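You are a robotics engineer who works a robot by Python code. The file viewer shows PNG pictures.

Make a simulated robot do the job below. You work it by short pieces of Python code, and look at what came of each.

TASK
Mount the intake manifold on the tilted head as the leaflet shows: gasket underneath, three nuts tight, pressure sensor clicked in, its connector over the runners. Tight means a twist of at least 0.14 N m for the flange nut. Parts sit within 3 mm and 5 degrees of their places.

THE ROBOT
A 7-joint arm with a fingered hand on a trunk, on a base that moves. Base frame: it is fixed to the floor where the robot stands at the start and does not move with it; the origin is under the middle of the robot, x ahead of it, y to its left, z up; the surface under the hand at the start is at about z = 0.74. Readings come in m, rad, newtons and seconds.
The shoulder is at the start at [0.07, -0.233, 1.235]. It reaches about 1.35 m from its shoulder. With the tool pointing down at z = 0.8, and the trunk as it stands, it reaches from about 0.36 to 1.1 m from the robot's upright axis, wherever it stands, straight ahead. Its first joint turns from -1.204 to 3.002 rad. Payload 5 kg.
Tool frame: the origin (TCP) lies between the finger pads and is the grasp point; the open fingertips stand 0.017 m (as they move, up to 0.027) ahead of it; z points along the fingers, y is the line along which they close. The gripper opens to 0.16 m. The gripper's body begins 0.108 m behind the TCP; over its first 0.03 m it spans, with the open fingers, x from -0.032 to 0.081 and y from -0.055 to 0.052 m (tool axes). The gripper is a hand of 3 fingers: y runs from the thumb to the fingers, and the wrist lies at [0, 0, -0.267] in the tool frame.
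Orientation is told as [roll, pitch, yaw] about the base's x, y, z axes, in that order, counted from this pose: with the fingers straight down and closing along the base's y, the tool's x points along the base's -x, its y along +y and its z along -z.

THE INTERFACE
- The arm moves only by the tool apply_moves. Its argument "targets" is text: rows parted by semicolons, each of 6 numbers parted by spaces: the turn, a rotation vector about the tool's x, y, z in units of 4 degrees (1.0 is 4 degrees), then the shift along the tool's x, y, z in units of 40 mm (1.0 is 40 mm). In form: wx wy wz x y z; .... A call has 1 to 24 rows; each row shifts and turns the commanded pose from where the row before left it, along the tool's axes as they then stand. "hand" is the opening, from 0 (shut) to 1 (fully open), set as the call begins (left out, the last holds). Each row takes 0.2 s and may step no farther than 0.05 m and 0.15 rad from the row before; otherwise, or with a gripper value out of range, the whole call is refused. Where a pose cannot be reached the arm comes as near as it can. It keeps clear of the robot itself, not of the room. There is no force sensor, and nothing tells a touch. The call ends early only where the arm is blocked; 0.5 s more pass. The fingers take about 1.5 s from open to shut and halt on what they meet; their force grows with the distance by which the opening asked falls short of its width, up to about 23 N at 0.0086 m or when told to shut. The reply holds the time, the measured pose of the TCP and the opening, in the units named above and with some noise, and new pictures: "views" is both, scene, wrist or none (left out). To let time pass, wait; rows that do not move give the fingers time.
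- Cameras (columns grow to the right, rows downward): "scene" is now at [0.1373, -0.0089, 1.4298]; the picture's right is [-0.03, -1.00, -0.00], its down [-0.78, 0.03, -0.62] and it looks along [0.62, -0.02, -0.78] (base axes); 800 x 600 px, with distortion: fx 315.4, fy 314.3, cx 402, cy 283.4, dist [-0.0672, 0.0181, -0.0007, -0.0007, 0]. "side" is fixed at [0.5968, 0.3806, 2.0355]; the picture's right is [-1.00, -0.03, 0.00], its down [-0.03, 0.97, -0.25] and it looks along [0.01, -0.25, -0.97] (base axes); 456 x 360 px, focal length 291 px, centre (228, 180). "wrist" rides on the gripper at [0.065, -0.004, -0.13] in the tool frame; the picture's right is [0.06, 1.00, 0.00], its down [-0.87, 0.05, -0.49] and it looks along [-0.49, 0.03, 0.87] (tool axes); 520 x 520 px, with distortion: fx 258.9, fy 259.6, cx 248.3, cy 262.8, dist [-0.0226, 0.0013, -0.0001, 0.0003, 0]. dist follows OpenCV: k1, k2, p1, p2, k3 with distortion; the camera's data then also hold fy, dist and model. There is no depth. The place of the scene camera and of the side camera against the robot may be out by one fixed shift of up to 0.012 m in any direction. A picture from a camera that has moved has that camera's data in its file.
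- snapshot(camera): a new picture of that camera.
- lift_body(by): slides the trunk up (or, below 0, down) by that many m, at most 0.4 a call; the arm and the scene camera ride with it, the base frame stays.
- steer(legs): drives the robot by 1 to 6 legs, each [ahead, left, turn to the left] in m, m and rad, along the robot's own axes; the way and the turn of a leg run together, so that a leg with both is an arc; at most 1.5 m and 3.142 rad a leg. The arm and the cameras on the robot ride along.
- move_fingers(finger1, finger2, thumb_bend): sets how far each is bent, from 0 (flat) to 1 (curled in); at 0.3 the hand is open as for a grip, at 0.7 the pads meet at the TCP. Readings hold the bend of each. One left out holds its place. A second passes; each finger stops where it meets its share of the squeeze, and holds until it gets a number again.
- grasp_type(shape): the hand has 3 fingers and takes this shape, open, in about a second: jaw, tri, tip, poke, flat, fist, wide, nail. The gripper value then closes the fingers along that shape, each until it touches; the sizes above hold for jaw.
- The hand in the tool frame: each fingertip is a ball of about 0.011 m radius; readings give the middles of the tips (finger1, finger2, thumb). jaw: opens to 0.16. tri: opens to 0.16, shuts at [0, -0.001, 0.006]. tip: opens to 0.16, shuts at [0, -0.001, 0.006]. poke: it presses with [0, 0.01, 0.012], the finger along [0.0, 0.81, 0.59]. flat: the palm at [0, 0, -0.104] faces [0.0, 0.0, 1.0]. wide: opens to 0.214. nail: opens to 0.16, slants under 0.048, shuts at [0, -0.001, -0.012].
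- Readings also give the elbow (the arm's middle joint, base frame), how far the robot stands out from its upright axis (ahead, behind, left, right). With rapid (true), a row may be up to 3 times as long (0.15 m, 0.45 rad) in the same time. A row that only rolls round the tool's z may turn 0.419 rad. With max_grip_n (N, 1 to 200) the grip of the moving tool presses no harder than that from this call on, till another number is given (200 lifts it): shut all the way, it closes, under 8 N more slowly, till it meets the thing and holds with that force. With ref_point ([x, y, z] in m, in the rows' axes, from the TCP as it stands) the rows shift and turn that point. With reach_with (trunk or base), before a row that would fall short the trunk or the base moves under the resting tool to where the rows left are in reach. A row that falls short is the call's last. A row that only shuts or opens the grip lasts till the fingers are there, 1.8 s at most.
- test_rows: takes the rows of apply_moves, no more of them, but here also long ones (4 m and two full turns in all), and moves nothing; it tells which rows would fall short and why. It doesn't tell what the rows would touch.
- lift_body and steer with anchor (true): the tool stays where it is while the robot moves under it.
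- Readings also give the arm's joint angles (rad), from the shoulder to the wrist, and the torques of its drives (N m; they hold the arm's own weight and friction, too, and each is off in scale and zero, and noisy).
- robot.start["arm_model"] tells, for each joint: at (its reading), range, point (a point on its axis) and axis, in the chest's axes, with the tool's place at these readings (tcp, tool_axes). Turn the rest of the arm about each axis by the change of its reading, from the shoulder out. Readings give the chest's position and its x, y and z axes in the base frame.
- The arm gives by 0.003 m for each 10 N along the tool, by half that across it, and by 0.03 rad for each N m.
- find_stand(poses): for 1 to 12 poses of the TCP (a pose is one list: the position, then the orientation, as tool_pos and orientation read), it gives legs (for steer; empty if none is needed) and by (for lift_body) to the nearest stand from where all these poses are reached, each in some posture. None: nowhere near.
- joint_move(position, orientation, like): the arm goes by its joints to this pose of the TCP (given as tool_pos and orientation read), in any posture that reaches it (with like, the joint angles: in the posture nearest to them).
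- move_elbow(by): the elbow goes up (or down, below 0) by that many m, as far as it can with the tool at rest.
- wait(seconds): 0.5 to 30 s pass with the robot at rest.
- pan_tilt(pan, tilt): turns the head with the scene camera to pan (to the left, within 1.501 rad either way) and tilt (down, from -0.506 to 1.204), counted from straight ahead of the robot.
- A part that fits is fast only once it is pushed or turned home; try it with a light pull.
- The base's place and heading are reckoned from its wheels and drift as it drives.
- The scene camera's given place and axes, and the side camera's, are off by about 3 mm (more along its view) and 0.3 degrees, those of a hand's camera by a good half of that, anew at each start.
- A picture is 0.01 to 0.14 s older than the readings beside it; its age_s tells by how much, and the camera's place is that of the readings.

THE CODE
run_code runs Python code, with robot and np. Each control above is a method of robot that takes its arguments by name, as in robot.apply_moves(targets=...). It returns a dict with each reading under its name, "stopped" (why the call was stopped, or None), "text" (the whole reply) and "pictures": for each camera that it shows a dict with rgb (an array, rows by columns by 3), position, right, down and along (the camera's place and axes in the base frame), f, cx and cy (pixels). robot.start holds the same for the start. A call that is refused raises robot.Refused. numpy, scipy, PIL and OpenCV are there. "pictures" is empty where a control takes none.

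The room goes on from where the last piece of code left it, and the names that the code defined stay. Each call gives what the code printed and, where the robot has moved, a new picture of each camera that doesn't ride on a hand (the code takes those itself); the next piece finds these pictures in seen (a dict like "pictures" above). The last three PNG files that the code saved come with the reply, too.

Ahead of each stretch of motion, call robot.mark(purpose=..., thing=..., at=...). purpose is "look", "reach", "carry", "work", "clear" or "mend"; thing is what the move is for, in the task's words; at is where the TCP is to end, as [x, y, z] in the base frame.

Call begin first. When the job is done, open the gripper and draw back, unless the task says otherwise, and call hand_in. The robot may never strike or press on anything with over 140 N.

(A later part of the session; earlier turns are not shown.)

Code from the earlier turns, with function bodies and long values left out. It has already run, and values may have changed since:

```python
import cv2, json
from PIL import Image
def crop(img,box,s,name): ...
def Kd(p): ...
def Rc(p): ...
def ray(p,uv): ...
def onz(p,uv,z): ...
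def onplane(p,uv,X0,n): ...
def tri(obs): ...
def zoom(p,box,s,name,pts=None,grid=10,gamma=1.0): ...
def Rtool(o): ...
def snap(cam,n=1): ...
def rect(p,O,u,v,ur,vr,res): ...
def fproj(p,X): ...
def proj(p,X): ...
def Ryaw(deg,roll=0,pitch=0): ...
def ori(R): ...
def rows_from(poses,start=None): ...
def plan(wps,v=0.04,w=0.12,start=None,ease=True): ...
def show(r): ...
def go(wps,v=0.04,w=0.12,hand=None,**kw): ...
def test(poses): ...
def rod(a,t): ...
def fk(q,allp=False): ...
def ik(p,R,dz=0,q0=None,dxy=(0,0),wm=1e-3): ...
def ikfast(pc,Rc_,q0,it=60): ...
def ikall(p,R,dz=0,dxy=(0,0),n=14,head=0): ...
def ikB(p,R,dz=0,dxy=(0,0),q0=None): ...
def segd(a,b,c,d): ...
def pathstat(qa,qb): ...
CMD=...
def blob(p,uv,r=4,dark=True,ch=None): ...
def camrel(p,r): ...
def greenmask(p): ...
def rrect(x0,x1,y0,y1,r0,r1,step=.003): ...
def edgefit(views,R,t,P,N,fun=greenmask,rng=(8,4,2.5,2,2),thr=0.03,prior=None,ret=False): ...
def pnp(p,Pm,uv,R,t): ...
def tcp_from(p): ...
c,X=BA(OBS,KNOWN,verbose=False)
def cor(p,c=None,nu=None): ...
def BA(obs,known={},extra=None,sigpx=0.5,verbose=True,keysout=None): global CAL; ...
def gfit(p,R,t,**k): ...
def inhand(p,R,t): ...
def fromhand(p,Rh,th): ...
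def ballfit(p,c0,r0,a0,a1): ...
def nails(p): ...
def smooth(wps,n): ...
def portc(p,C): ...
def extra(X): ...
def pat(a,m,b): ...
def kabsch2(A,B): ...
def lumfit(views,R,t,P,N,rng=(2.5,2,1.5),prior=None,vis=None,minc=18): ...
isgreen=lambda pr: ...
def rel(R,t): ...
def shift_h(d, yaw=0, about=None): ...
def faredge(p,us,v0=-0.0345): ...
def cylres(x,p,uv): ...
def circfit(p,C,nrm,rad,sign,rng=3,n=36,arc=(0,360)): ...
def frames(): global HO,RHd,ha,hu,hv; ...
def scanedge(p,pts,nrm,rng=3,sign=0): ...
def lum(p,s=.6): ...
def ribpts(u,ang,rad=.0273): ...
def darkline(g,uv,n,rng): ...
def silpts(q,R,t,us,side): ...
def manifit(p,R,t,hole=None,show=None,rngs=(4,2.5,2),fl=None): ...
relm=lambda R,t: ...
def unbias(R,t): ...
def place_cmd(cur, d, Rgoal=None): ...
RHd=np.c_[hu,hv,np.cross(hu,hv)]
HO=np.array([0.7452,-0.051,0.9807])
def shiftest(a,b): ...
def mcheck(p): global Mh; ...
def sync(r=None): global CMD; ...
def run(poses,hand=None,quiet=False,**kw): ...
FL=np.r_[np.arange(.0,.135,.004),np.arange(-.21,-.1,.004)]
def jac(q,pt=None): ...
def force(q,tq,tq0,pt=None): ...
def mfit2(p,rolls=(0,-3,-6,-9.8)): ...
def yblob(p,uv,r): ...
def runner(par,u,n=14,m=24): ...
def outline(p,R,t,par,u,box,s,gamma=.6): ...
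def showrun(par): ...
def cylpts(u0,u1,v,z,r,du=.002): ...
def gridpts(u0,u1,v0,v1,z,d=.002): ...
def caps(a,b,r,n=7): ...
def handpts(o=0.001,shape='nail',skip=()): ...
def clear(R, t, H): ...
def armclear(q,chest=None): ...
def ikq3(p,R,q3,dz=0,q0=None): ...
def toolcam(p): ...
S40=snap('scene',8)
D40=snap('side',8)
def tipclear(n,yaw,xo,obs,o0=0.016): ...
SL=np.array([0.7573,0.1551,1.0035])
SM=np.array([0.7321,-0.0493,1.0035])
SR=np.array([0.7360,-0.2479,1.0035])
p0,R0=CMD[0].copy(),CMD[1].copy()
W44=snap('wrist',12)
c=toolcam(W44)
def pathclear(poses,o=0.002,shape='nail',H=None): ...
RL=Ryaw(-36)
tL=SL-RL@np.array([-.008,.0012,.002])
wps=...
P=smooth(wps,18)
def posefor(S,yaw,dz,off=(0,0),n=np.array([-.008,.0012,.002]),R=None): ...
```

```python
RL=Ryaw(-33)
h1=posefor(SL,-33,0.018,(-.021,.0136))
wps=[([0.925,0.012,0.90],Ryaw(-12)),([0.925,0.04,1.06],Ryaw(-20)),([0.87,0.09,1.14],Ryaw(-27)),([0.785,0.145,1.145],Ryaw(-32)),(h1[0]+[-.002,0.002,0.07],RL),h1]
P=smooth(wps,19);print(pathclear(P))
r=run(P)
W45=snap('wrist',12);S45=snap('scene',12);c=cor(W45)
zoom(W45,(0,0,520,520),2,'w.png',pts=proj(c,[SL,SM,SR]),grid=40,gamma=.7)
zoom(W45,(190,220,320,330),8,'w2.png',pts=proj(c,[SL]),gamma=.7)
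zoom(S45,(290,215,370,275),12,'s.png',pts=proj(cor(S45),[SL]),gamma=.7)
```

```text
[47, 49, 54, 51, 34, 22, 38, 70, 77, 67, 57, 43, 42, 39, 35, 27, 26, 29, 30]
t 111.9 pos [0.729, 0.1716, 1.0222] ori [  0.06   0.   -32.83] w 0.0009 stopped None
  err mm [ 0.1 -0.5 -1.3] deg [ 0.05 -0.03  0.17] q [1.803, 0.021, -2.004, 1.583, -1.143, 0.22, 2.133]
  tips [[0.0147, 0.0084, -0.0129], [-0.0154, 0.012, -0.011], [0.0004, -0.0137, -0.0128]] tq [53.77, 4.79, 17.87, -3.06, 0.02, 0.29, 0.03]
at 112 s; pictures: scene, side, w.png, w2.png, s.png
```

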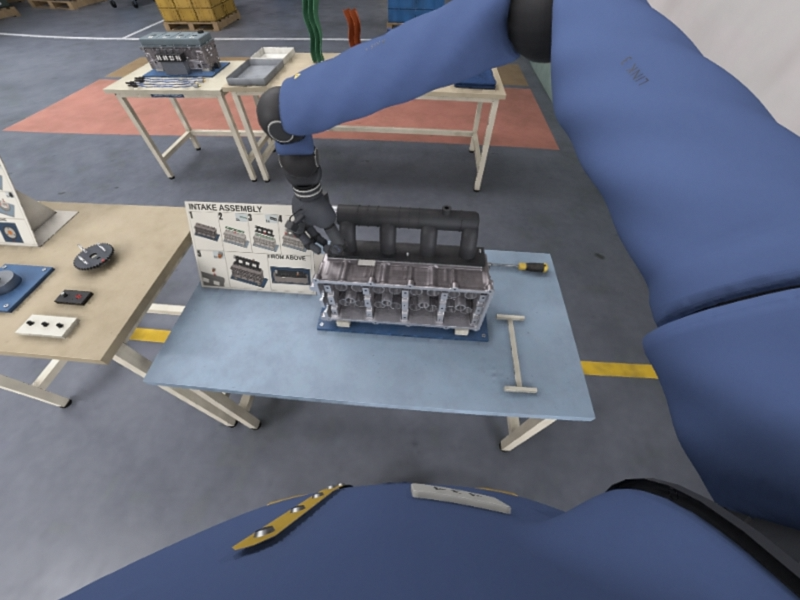

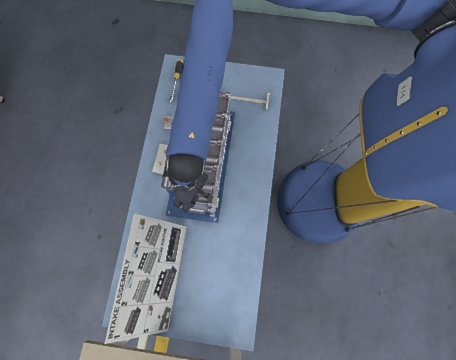

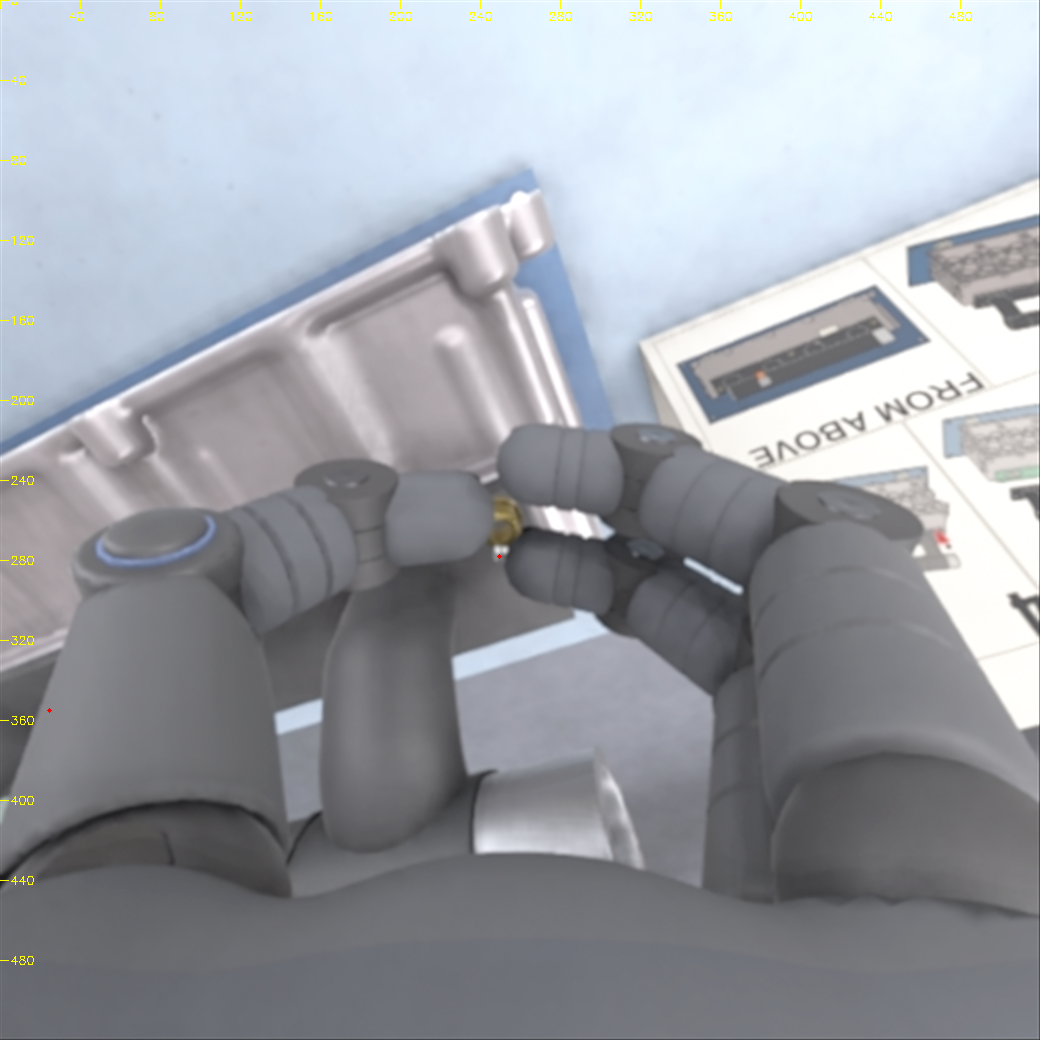

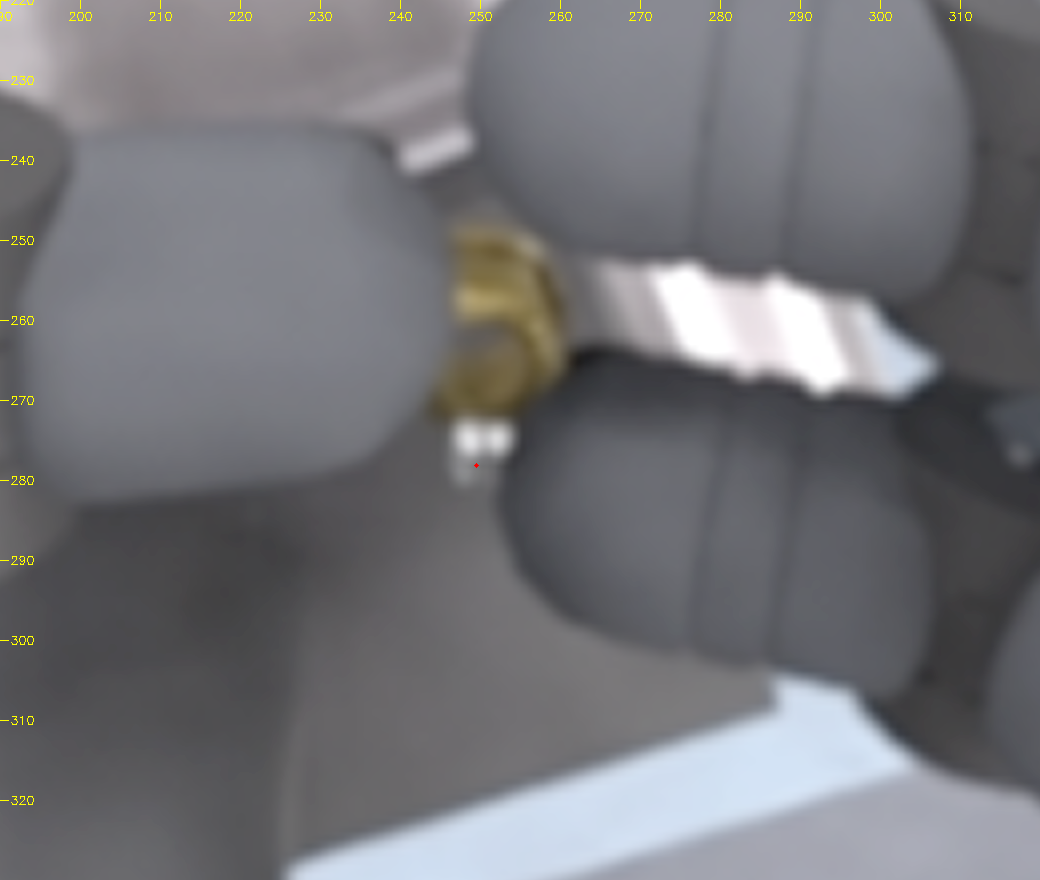

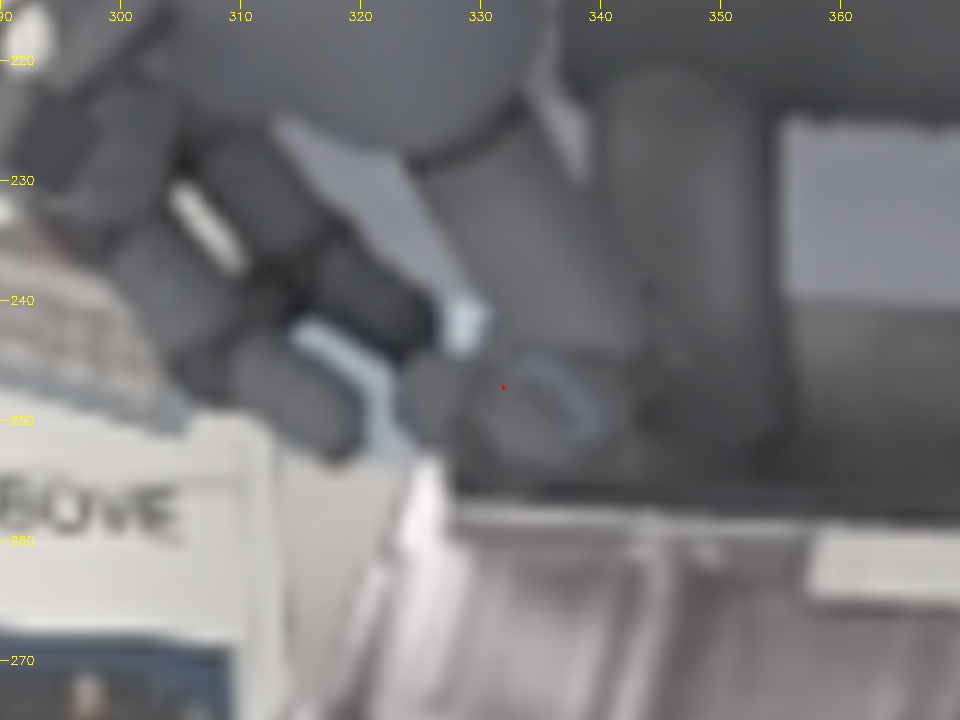

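```python
W45=snap('wrist',40);D45=snap('side',16)
def stretch(p,box,s,name,lo=None,hi=None,pts=None,lines=None,grid=5):
    img=(p['rgb'] if isinstance(p,dict) else p).astype(np.float32)
    x0,y0,x1,y1=box;sub=img[int(y0):int(y1),int(x0):int(x1)]
    lo=np.percentile(sub,1) if lo is None else lo;hi=np.percentile(sub,97) if hi is None else hi
    im=np.clip((img-lo)/(hi-lo),0,1)**.8*255
    c=zoom(im.astype(np.uint8),box,s,None,pts=pts,grid=grid)
    if lines is not None:
        for L,col in lines:
            cv2.polylines(c,[np.round((np.array(L)-[x0,y0])*s*16).astype(np.int32)],True,col,1,cv2.LINE_AA,4)
    if name: Image.fromarray(c).save(name)
    return c
def nutlines(c,Rn,t,h=.0073):
    # t: bottom centre, Rn z = down
    a=np.linspace(0,2*np.pi,25);ci=np.c_[np.cos(a),np.sin(a),0*a];b=np.arange(6)*np.pi/3;he=np.c_[np.cos(b),np.sin(b),0*b]*.00577
    f=lambda P:proj(c,P@Rn.T+t)
    return [(f(ci*.0065+[0,0,-.0006]),(255,0,0)),(f(he+[0,0,-h]),(0,255,0)),(f(ci*.003+[0,0,-h]),(0,255,0)),(f(ci*.003),(0,255,255))]
tc=toolcam(W45)
a=stretch(W44,(235,243,270,285),15,None,lines=nutlines(tc,np.eye(3),np.array([-.0082,.0012,.0012])))
b=stretch(W45,(235,243,270,285),15,None,hi=110,lines=nutlines(tc,np.eye(3),np.array([-.0082,.0012,.0012])))
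a2=stretch(W44,(235,243,270,285),15,None);b2=stretch(W45,(235,243,270,285),15,None,hi=110)
Image.fromarray(np.vstack([np.hstack([a2,b2]),np.hstack([a,b])])).save('w.png')
zoom(W45,(330,130,480,220),8,'l.png',grid=0)
zoom(D45,(150,50,200,135),12,'d.png',grid=10)
```

```text
at 112 s; pictures: w.png, l.png, d.png
```

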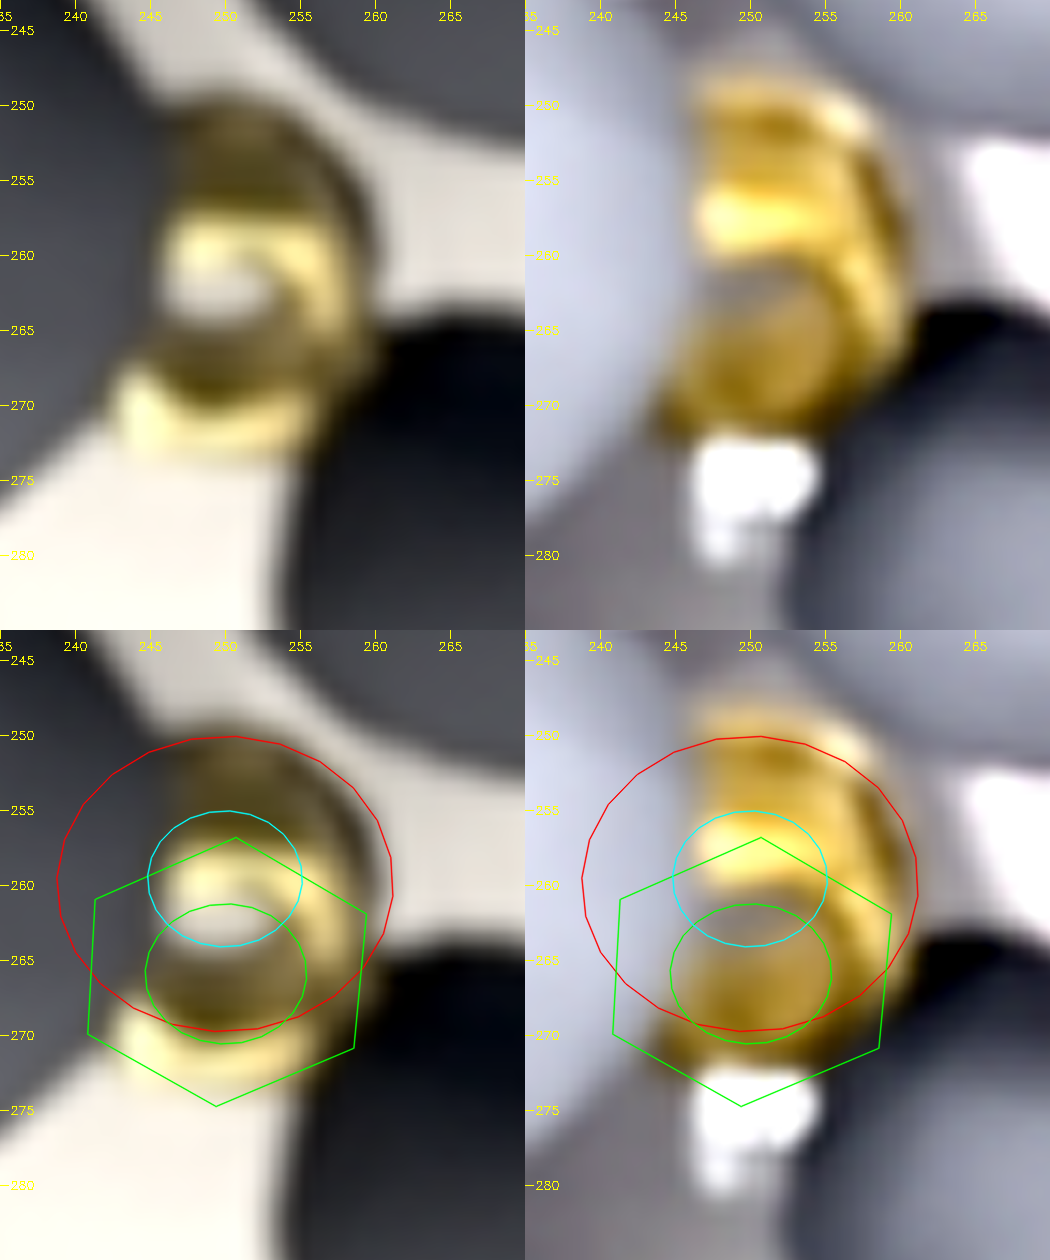

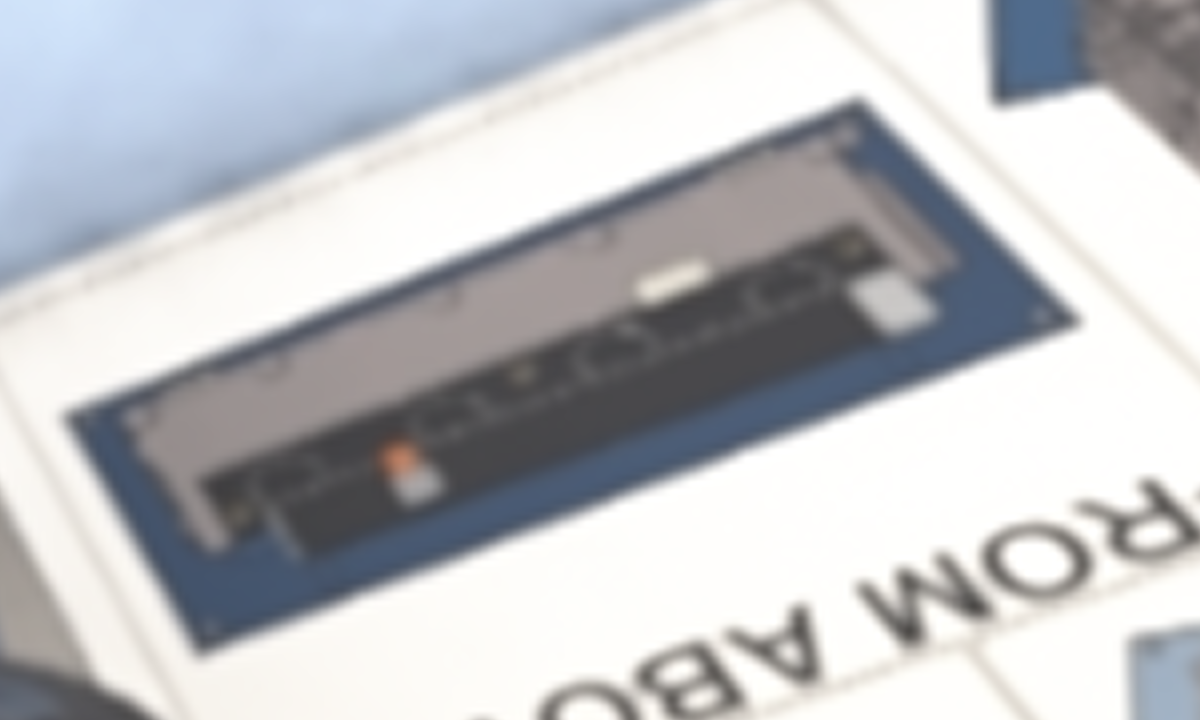

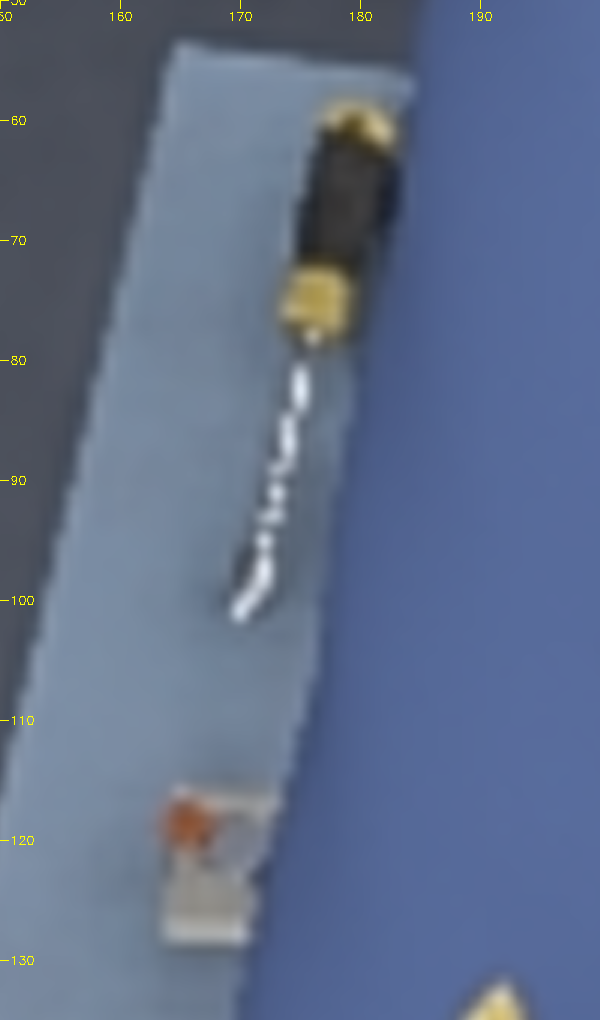

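```python
c=cor(W45)
for k,v in X.items():
    v=np.array(v);u=proj(c,v)
    print(k,v.round(4),u.round(1))
print(FL)
tp,Rt=tcp_from(W45);print(tp,np.degrees(ori(Rt)),CMD[0])
P=onz(c,np.array([250.3,277.4]),1.0035);print(P,(Rt.T@(P-tp)*1e3).round(1))
```

```text
P1 [0.7615 0.1089 0.9805] [202.  289.8]
P2 [0.7496 0.0029 0.9802] [ 97.2 327.2]
P3 [ 0.7377 -0.1028  0.9805] [ 12.3 357.6]
P4 [ 0.7259 -0.2084  0.9806] [-56.7 382.2]
sL [0.7573 0.1551 1.0034] [249.5 278.1]
sM [ 0.7321 -0.0493  1.0035] [ 24.6 355. ]
sR [ 0.736  -0.2479  1.0034] [-88.1 417. ]
sRb [ 0.736  -0.2479  0.9807] [-66.6 397.4]
gF [ 0.7628 -0.3853  0.7565] [ 22.3 321.8]
gM [ 0.5641 -0.3889  0.7565] [-73.6 247.1]
gN [ 0.3598 -0.364   0.7564] [-201.2  127.7]
gc1 [ 0.7752 -0.3712  0.7583] [ 31.  323.9]
gc2 [ 0.7699 -0.427   0.7573] [ 12.5 331.4]
gc3 [ 0.35   -0.3236  0.7564] [-197.7  104.3]
gc4 [ 0.3448 -0.3797  0.7565] [-217.6  124. ]
mL [0.531  0.3633 0.752 ] [ 320.9 -112.9]
mM [0.4836 0.1629 0.752 ] [134.  -33.8]
mR [ 0.4659 -0.035   0.752 ] [ 5.  60.4]
boss [0.5155 0.0605 0.8745] [ 8.3 25.6]
screwNR [ 0.6073 -0.2846  0.7547] [-16.1 239.5]
screwNL [0.6648 0.2222 0.7546] [259.5 101.1]
screwFR [ 0.8111 -0.3074  0.7546] [ 66.6 323.1]
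tabFR [ 0.9597 -0.6206  0.7401] [ 34.3 397.9]
conn [ 0.9178 -0.2434  0.7643] [123.4 348.4]
sens [ 0.8955 -0.233   0.767 ] [119.2 341. ]
fFL [0.8033 0.1608 0.9803] [282.4 300.8]
fNL [0.739  0.1661 0.9802] [250.4 235.4]
fFR [ 0.7565 -0.2548  0.9807] [-52.6 408.5]
fNR [ 0.6932 -0.2487  0.9806] [-105.8  375.7]
spot [ 0.6187 -0.4352  0.7401] [-49.9 275.8]
spot2 [ 0.5913 -0.5343  0.7401] [-89.6 285.9]
t1 [ 0.5934 -0.2446  1.1653] [-5632.9  2129. ]
t2 [ 0.6234 -0.2449  1.1644] [-2163.2  1185.8]
t3 [ 0.6081 -0.4262  1.1663] [-1790.7  1054. ]
cbT [ 0.4441 -0.3186  0.7549] [-124.7  163.9]
cbB [ 0.4441 -0.3186  0.7401] [-113.2  162.2]
sLb [0.7574 0.1551 0.9808] [249.5 261.7]
sMb [ 0.7322 -0.0492  0.9807] [ 42.8 335.3]
mcNL [0.5161 0.3781 0.7514] [ 329.1 -143.6]
mcNR [ 0.424  -0.0386  0.7517] [-25.7  25.9]
mcFR [ 0.4838 -0.0515  0.7465] [11.9 83.3]
nutB [ 0.9289 -0.0248  0.7548] [212.  310.5]
nutA [ 0.9108 -0.0824  0.7555] [182.9 315.5]
nutC [0.913  0.005  0.7545] [220.5 298.9]
trFR [ 0.939  -0.1224  0.7514] [176.  330.3]
trNR [ 0.8786 -0.1136  0.7534] [160.7 309.7]
trFL [0.962  0.0157 0.7538] [238.2 313.8]
trNL [0.9032 0.0244 0.7517] [226.5 290.4]
[ 0.     0.004  0.008  0.012  0.016  0.02   0.024  0.028  0.032  0.036  0.04   0.044  0.048  0.052  0.056  0.06   0.064  0.068  0.072  0.076  0.08
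  0.084  0.088  0.092  0.096  0.1    0.104  0.108  0.112  0.116  0.12   0.124  0.128  0.132 -0.21  -0.206 -0.202 -0.198 -0.194 -0.19  -0.186 -0.182
 -0.178 -0.174 -0.17  -0.166 -0.162 -0.158 -0.154 -0.15  -0.146 -0.142 -0.138 -0.134 -0.13  -0.126 -0.122 -0.118 -0.114 -0.11  -0.106 -0.102]
[0.7295 0.1701 1.0209] [ -0.0763  -0.1165 -32.7721] [0.7289 0.1721 1.0235]
[0.7571 0.1559 1.0035] [-30.9   3.   17.5]
at 112 s; pictures: none, as the robot has not moved
```

```python
nb=onz(tc,np.array([250.3,258.6]),.0015);st=onz(tc,np.array([250.3,277.4]),.0183);d=ray(tc,np.array([250.3,258.6])).ravel();print(nb,st,d)
Sc=CMD[0]+CMD[1]@st   # stud in commanded frame
tgt=Sc-RL@(nb+d*.004/d[2])
r=run(smooth([(tgt+[0,0,.005]-RL@np.array([-.006,0,0]),RL),(tgt,RL)],5))
W46=snap('wrist',30)
stl=RL.T@(Sc-CMD[0])
a=np.linspace(0,2*np.pi,25);ci=np.c_[np.cos(a),np.sin(a),0*a]
ln=[(proj(tc,stl+ci*.003),(255,0,0)),(proj(tc,stl+ci*.003+[0,0,.009]),(255,0,255))]
a2=stretch(W46,(230,235,275,285),12,None,hi=130);b2=stretch(W46,(230,235,275,285),12,None,hi=130,lines=ln)
Image.fromarray(np.hstack([a2,b2])).save('w2.png')
zoom(W46,(120,180,380,440),4,'w.png',grid=20,gamma=.7)
```

```text
[-0.0077  0.0014  0.0015] [-0.0314  0.003   0.0183] [-0.4774  0.0359  0.8779]
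t 113.3 pos [0.7473, 0.1603, 1.008] ori [  0.06   0.   -32.83] w 0.0009 stopped None
  err mm [-0.5 -1.3 -2.7] deg [ 0.05 -0.03  0.17] q [1.785, 0.03, -2.021, 1.545, -1.134, 0.218, 2.089]
  tips [[0.0147, 0.0084, -0.0129], [-0.0154, 0.012, -0.011], [0.0004, -0.0137, -0.0128]] tq [54.59, 3.38, 17.02, -2.89, 0.19, 0.09, 0.12]
at 113 s; pictures: scene, side, w2.png, w.png
```

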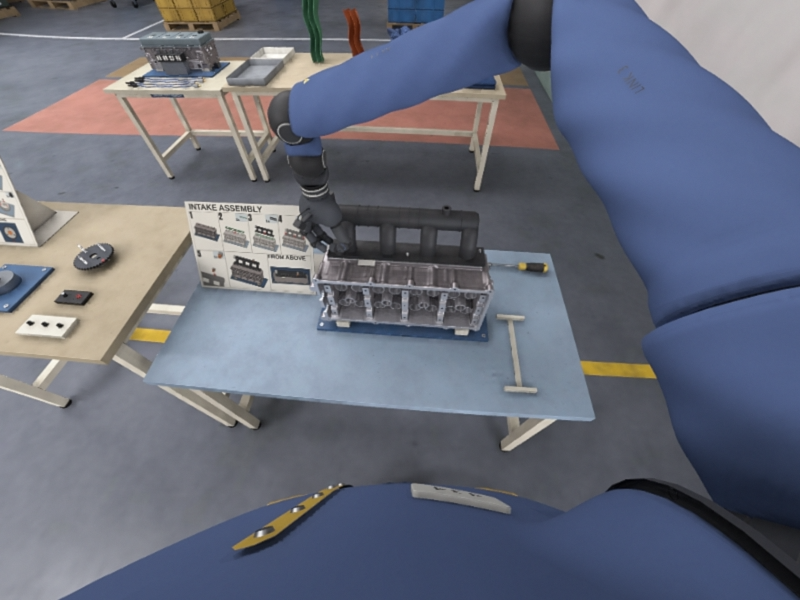

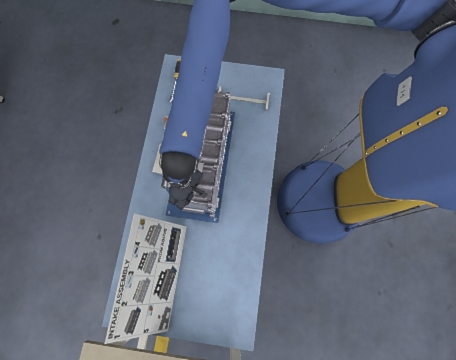

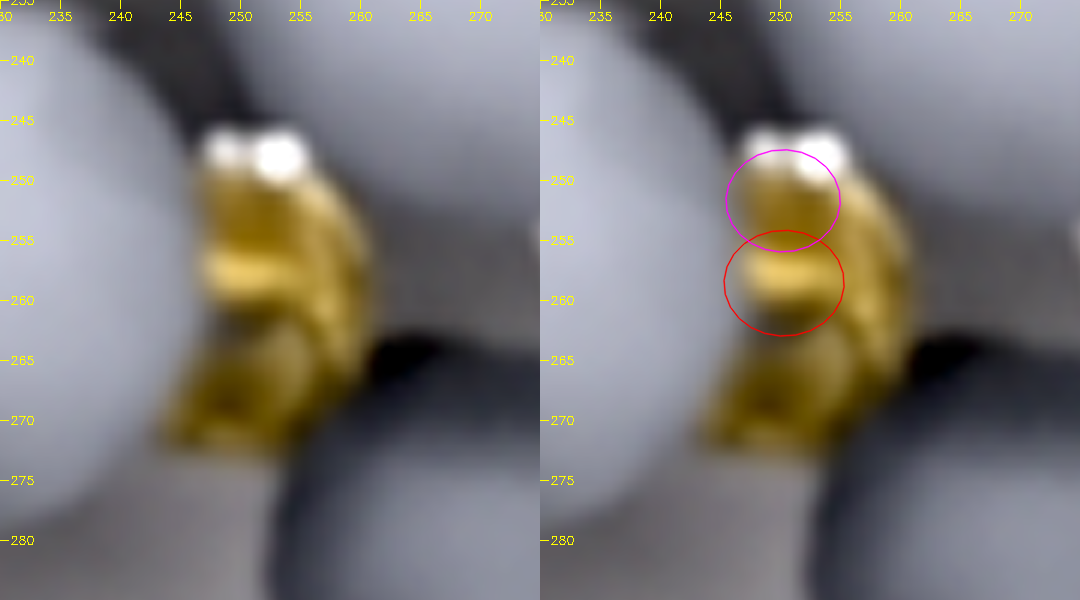

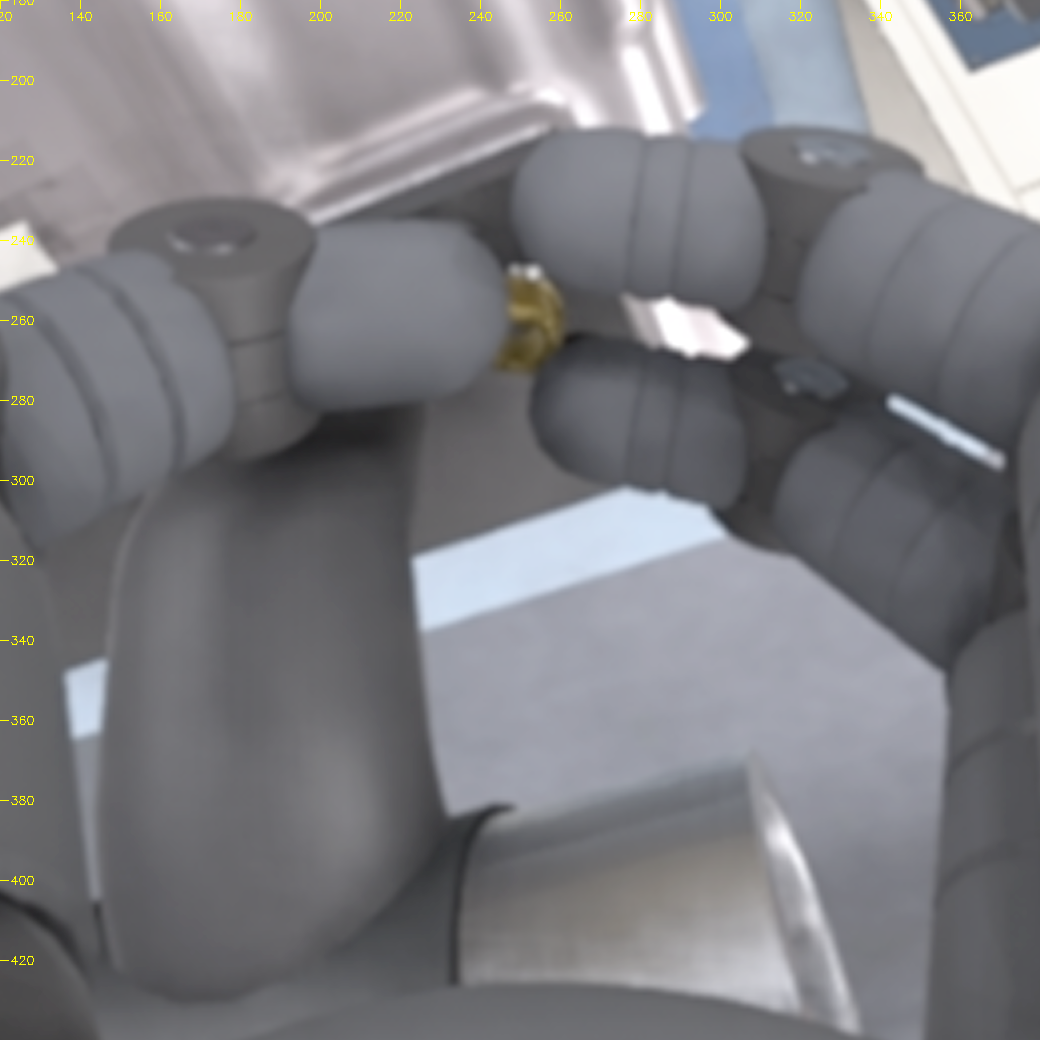

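```python
def tmove(dv,n=2,hand=None,**kw):
    p0,R0=CMD[0].copy(),CMD[1].copy()
    return run([(p0+R0@np.array(dv)*1e-3*(i+1)/n,R0) for i in range(n)],hand=hand,**kw)
def nutview(ps,name='w2.png',box=(230,235,275,285),s=9,hi=130):
    Image.fromarray(np.hstack([stretch(p,box,s,None,hi=hi) for p in ps])).save(name)
def bgshift(p,q,box):
    x0,y0,x1,y1=box;g=lambda p:cv2.cvtColor(p['rgb'],cv2.COLOR_RGB2GRAY).astype(np.float32)
    M=np.eye(2,3,dtype=np.float32);M[:,2]=[x0,y0]
    cc,M=cv2.findTransformECC(g(p)[y0:y1,x0:x1],g(q),M,cv2.MOTION_TRANSLATION,(3,100,1e-6),None,3)
    return (M[:,2]-[x0,y0]).round(2),round(cc,3)
r=tmove([-2.4,.5,4.8])
W47=snap('wrist',30)
nutview([W45,W46,W47])
print(bgshift(W46,W47,(225,365,330,420)),bgshift(W46,W47,(215,180,300,210)))
print(proj(tc,onz(tc,np.array([275,390.]),-.07)-np.array([-2.4,.5,4.8])*1e-3)-[275,390],proj(tc,onz(tc,np.array([258,200.]),.035)-np.array([-2.4,.5,4.8])*1e-3)-[258,200])
```

```text
t 114.5 pos [0.7523, 0.1598, 1.0052] ori [  0.06   0.   -32.83] w 0.0011 stopped None
  err mm [ 2.2 -0.9 -0.7] deg [ 0.05 -0.03  0.17] q [1.78, 0.03, -2.023, 1.539, -1.133, 0.215, 2.084]
  tips [[0.0147, 0.0084, -0.0129], [-0.0154, 0.012, -0.011], [0.0004, -0.0137, -0.0128]] tq [52.7, 3.74, 16.31, -3.06, 0.11, 0.07, 0.04]
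(array([1.32, 4.34]), 0.972) (array([ 0.22, -1.56]), 0.992)
[0.5423 8.1056] [-0.2508 -1.6697]
at 114 s; pictures: scene, side, w2.png
```

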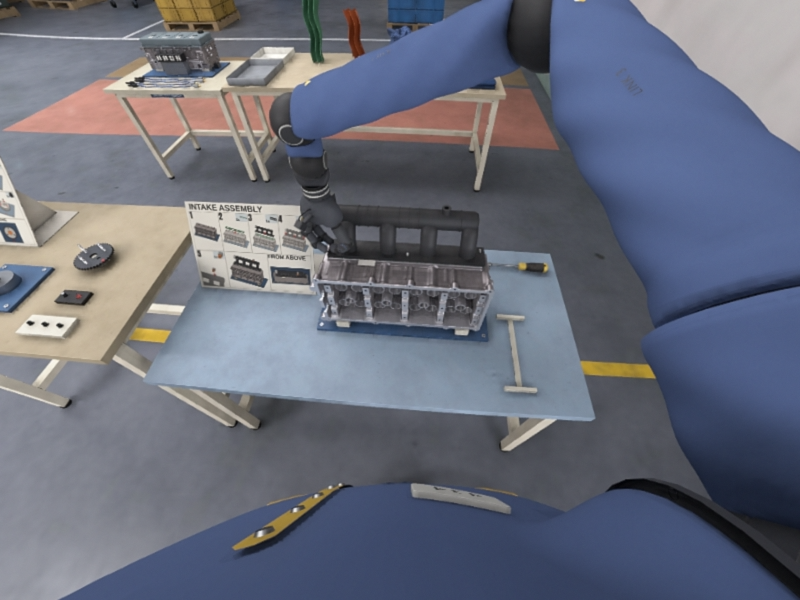

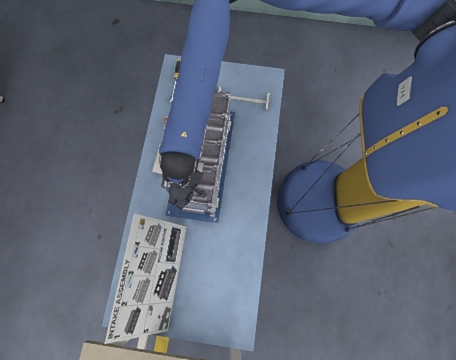

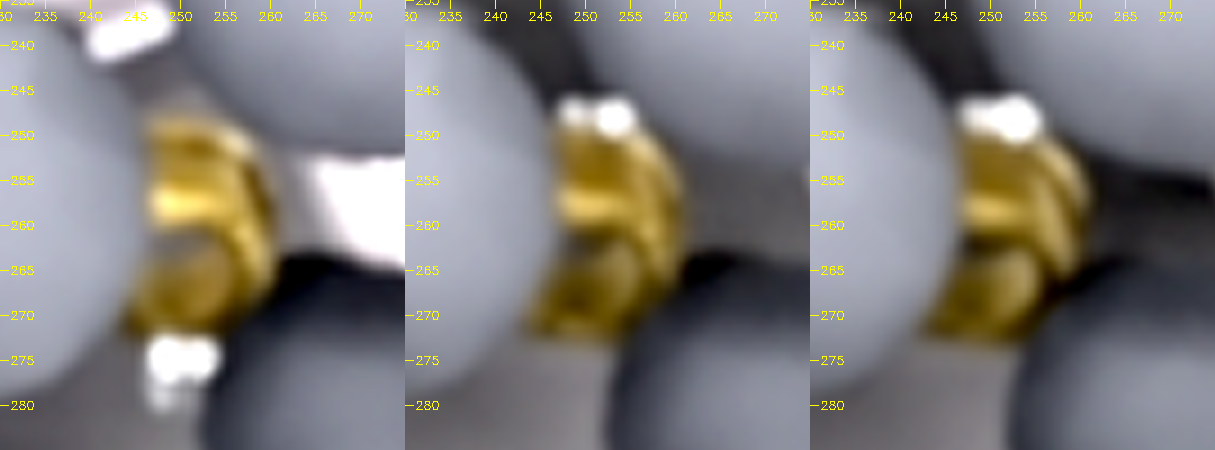

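```python
r=tmove([0,0,1.5],n=1)
W48=snap('wrist',30)
nutview([W46,W47,W48])
def mot(p,q,dv):
    for box,z in(((235,368,325,412),-.05),((215,180,300,210),.035),((340,120,480,200),.2)):
        uv=np.array([(box[0]+box[2])/2,(box[1]+box[3])/2.])
        print(bgshift(p,q,box),(proj(tc,onz(tc,uv,z)-np.array(dv)*1e-3)-uv).round(2))
    print('nut',bgshift(p,q,(248,252,260,272)),'thumb',bgshift(p,q,(150,228,240,245)),'f2',bgshift(p,q,(255,266,310,296)))
mot(W46,W47,[-2.4,.5,4.8]);mot(W47,W48,[0,0,1.5])
```

```text
t 115.1 pos [0.7509, 0.1607, 1.0046] ori [  0.06  -0.11 -32.83] w 0.0012 stopped None
  err mm [0.8 0.  0.2] deg [-0.01 -0.13  0.17] q [1.778, 0.028, -2.025, 1.538, -1.133, 0.213, 2.082]
  tips [[0.0147, 0.0084, -0.0129], [-0.0149, 0.0107, -0.0117], [0.0002, -0.0144, -0.0115]] tq [50.59, 4.1, 15.11, -3.35, 0.17, -0.03, 0.02]
(array([1.64, 4.21]), 0.986) [0.62 6.01]
(array([ 0.22, -1.56]), 0.992) [-0.27 -1.85]
(array([ 2.21, -1.58]), 0.992) [ 2.49 -1.56]
nut (array([-0.92,  0.29]), 0.916) thumb (array([-1.44, -0.47]), 0.979) f2 (array([-0.31,  0.2 ]), 0.996)
(array([-0.41,  1.78]), 0.998) [0.31 2.77]
(array([-0.42,  0.32]), 0.997) [0.07 0.63]
(array([ 0.11, -0.09]), 0.999) [0.67 0.19]
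nut (array([-2.32,  0.86]), 0.896) thumb (array([-0.2 ,  0.17]), 0.987) f2 (array([-0.77,  0.53]), 0.996)
at 115 s; pictures: scene, side, w2.png
```

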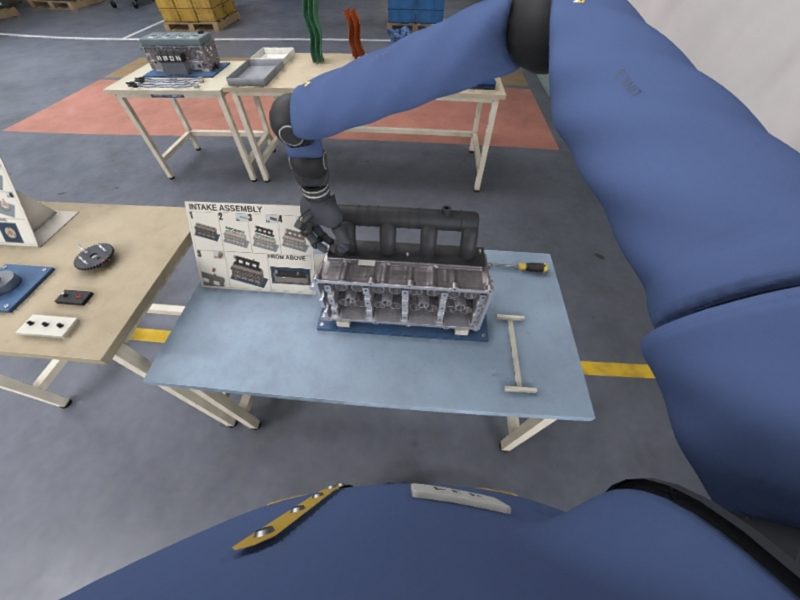

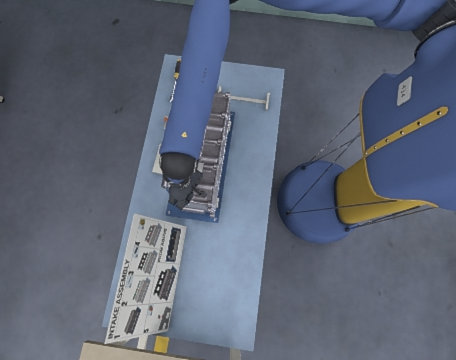

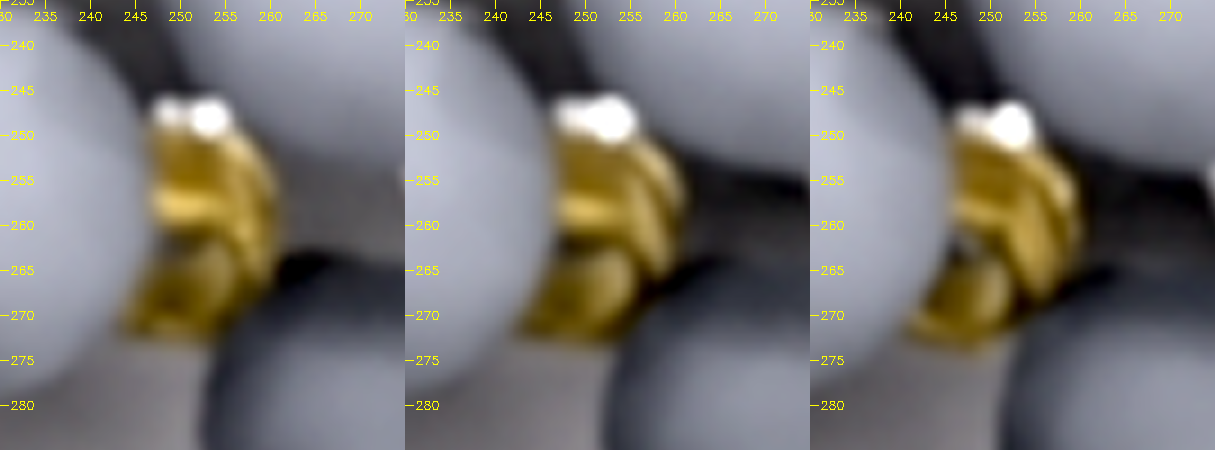

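```python
r=tmove([0,1.2,0],n=1)
W49=snap('wrist',30)
nutview([W46,W48,W49])
mot(W48,W49,[0,1.2,0])
```

```text
t 115.7 pos [0.7505, 0.16, 0.9999] ori [ -0.06   0.   -32.83] w 0.0008 stopped None
  err mm [-0.2 -1.7 -4.5] deg [-0.05  0.03  0.17] q [1.775, 0.026, -2.026, 1.532, -1.133, 0.215, 2.08]
  tips [[0.0147, 0.0084, -0.0129], [-0.0149, 0.0107, -0.0117], [-0.0004, -0.0129, -0.013]] tq [55.55, 4.35, 18.74, -3.96, 0.61, -0.41, 0.16]
(array([-0.71,  5.18]), 0.989) [-2.39 -0.09]
(array([-0.57,  0.77]), 0.987) [-1.87 -0.11]
(array([1.3 , 0.31]), 0.996) [-0.96 -0.07]
nut (array([ 2.17, -0.16]), 0.834) thumb (array([0.98, 0.23]), 0.983) f2 (array([-0.74, -0.2 ]), 0.995)
at 116 s; pictures: scene, side, w2.png
```

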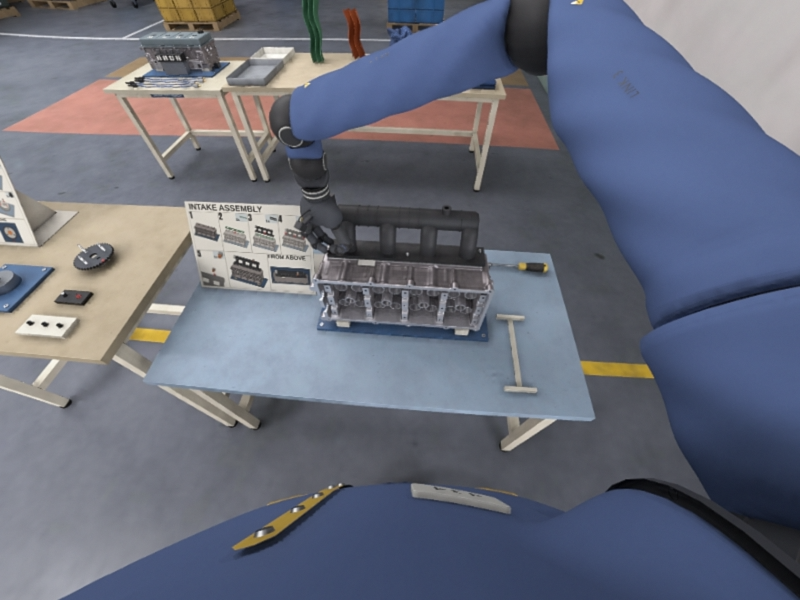

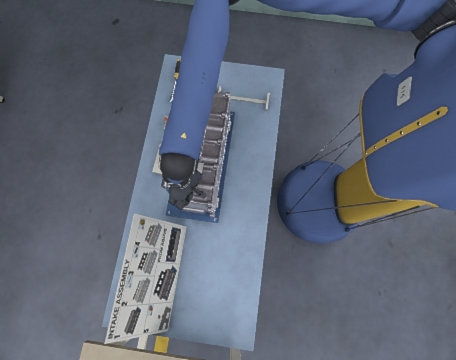

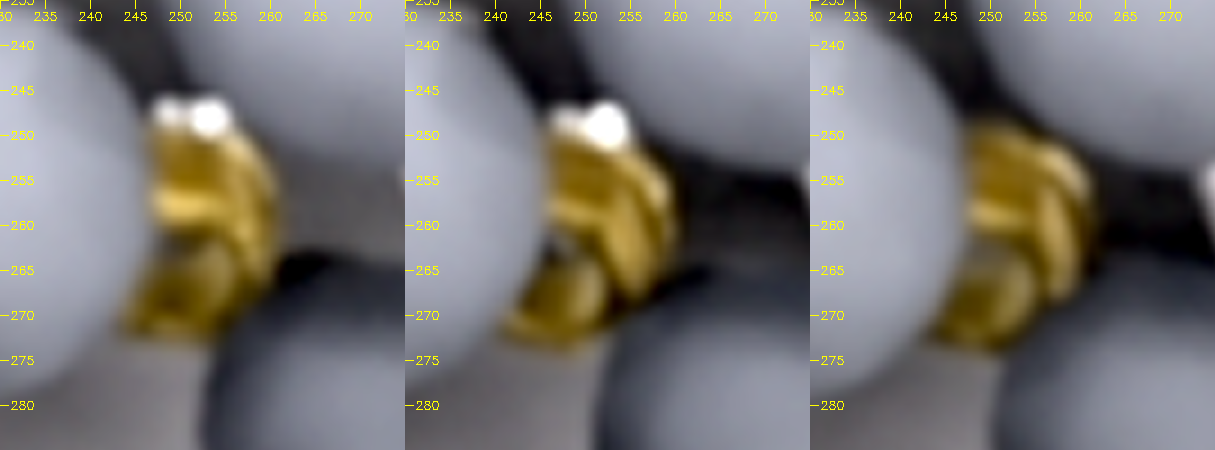

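```python
r=tmove([0,-.6,1.5],n=1)
W50=snap('wrist',30)
nutview([W46,W49,W50])
mot(W49,W50,[0,-.6,1.5])
```

```text
t 116.1 pos [0.7501, 0.1597, 0.9998] ori [  0.06   0.   -32.83] w 0.0007 stopped None
  err mm [-0.3 -1.5 -3.1] deg [ 0.05 -0.03  0.17] q [1.775, 0.026, -2.026, 1.534, -1.131, 0.213, 2.082]
  tips [[0.0147, 0.0084, -0.0129], [-0.016, 0.0112, -0.0107], [-0.0004, -0.0129, -0.013]] tq [54.4, 4.83, 17.94, -3.32, 0.5, -0.27, 0.01]
(array([0.88, 0.44]), 0.998) [1.52 2.82]
(array([0.42, 0.27]), 0.997) [1.01 0.68]
(array([0.15, 0.08]), 1.0) [1.15 0.22]
nut (array([0.23, 0.8 ]), 0.674) thumb (array([0.63, 0.37]), 0.993) f2 (array([ 0.35, -0.29]), 0.997)
at 116 s; pictures: scene, side, w2.png
```

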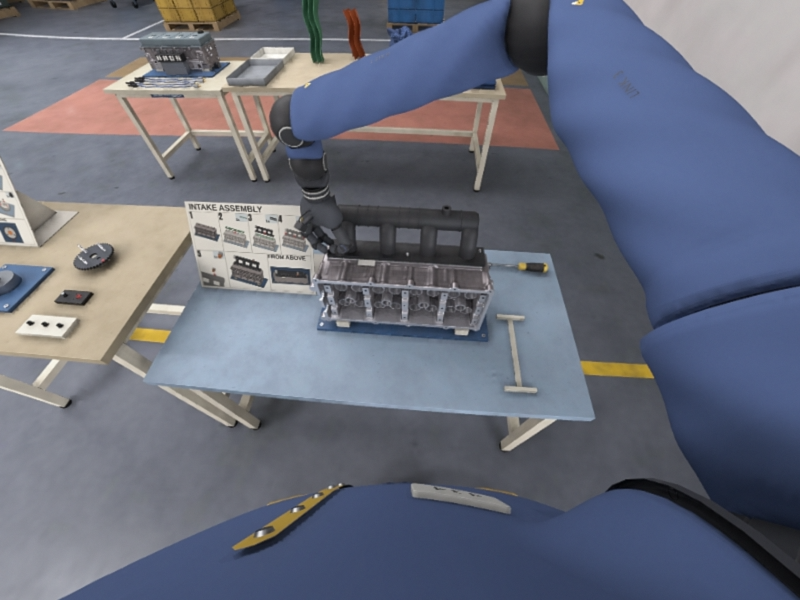

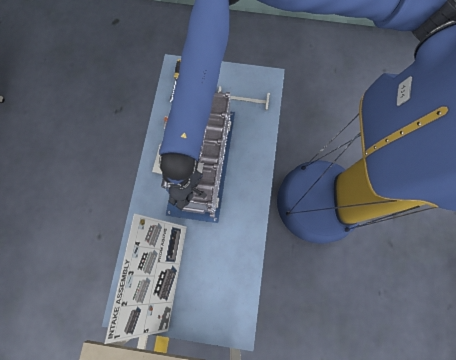

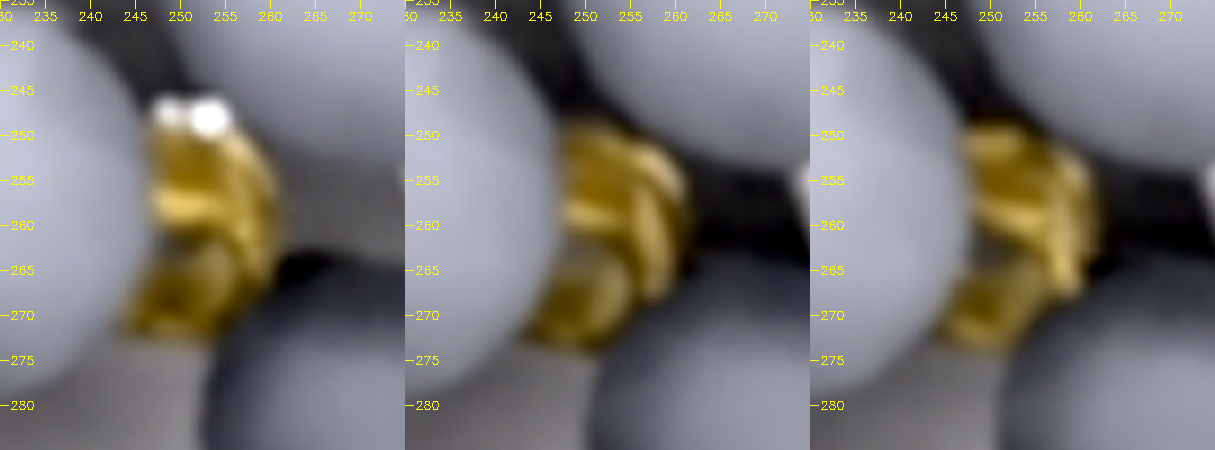

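```python
PL_set=(CMD[0].copy(),CMD[1].copy())
robot.mark(purpose='clear',thing='flange nut',at=h1[0].round(4).tolist())
r=tmove([0,0,-1.0],n=2,hand=0.012/0.16)
r=run(smooth([(CMD[0]+[0,0,.012],RL),(h1[0]+[-.006,.004,0.003],RL)],5))
W51=snap('wrist',30);S51=snap('scene',16)
stretch(W51,(225,255,280,305),16,'w2.png',hi=200,pts=proj(cor(W51),[SL,SL-[0,0,.009]]))
```

```text
t 117.8 pos [0.7501, 0.1605, 0.9998] ori [  0.06   0.   -32.83] w 0.0123 stopped None
  err mm [-0.3 -0.7 -4.1] deg [ 0.05 -0.03  0.17] q [1.773, 0.026, -2.025, 1.534, -1.131, 0.213, 2.082]
  tips [[0.0152, 0.0137, -0.0131], [-0.0148, 0.0214, -0.0096], [0.0003, -0.0187, -0.0129]] tq [54.23, 4.12, 17.42, -2.83, 0.0, 0.19, 0.04]
t 119.2 pos [0.7234, 0.176, 1.024] ori [  0.06  -0.11 -32.83] w 0.0122 stopped None
  err mm [ 0.5 -0.1 -2.5] deg [-0.01 -0.13  0.17] q [1.801, 0.019, -1.993, 1.592, -1.15, 0.213, 2.143]
  tips [[0.0156, 0.0169, -0.0115], [-0.0155, 0.0169, -0.011], [0.0003, -0.0187, -0.0129]] tq [53.19, 5.34, 17.46, -3.21, -0.03, 0.27, 0.08]
at 119 s; pictures: scene, side, w2.png
```

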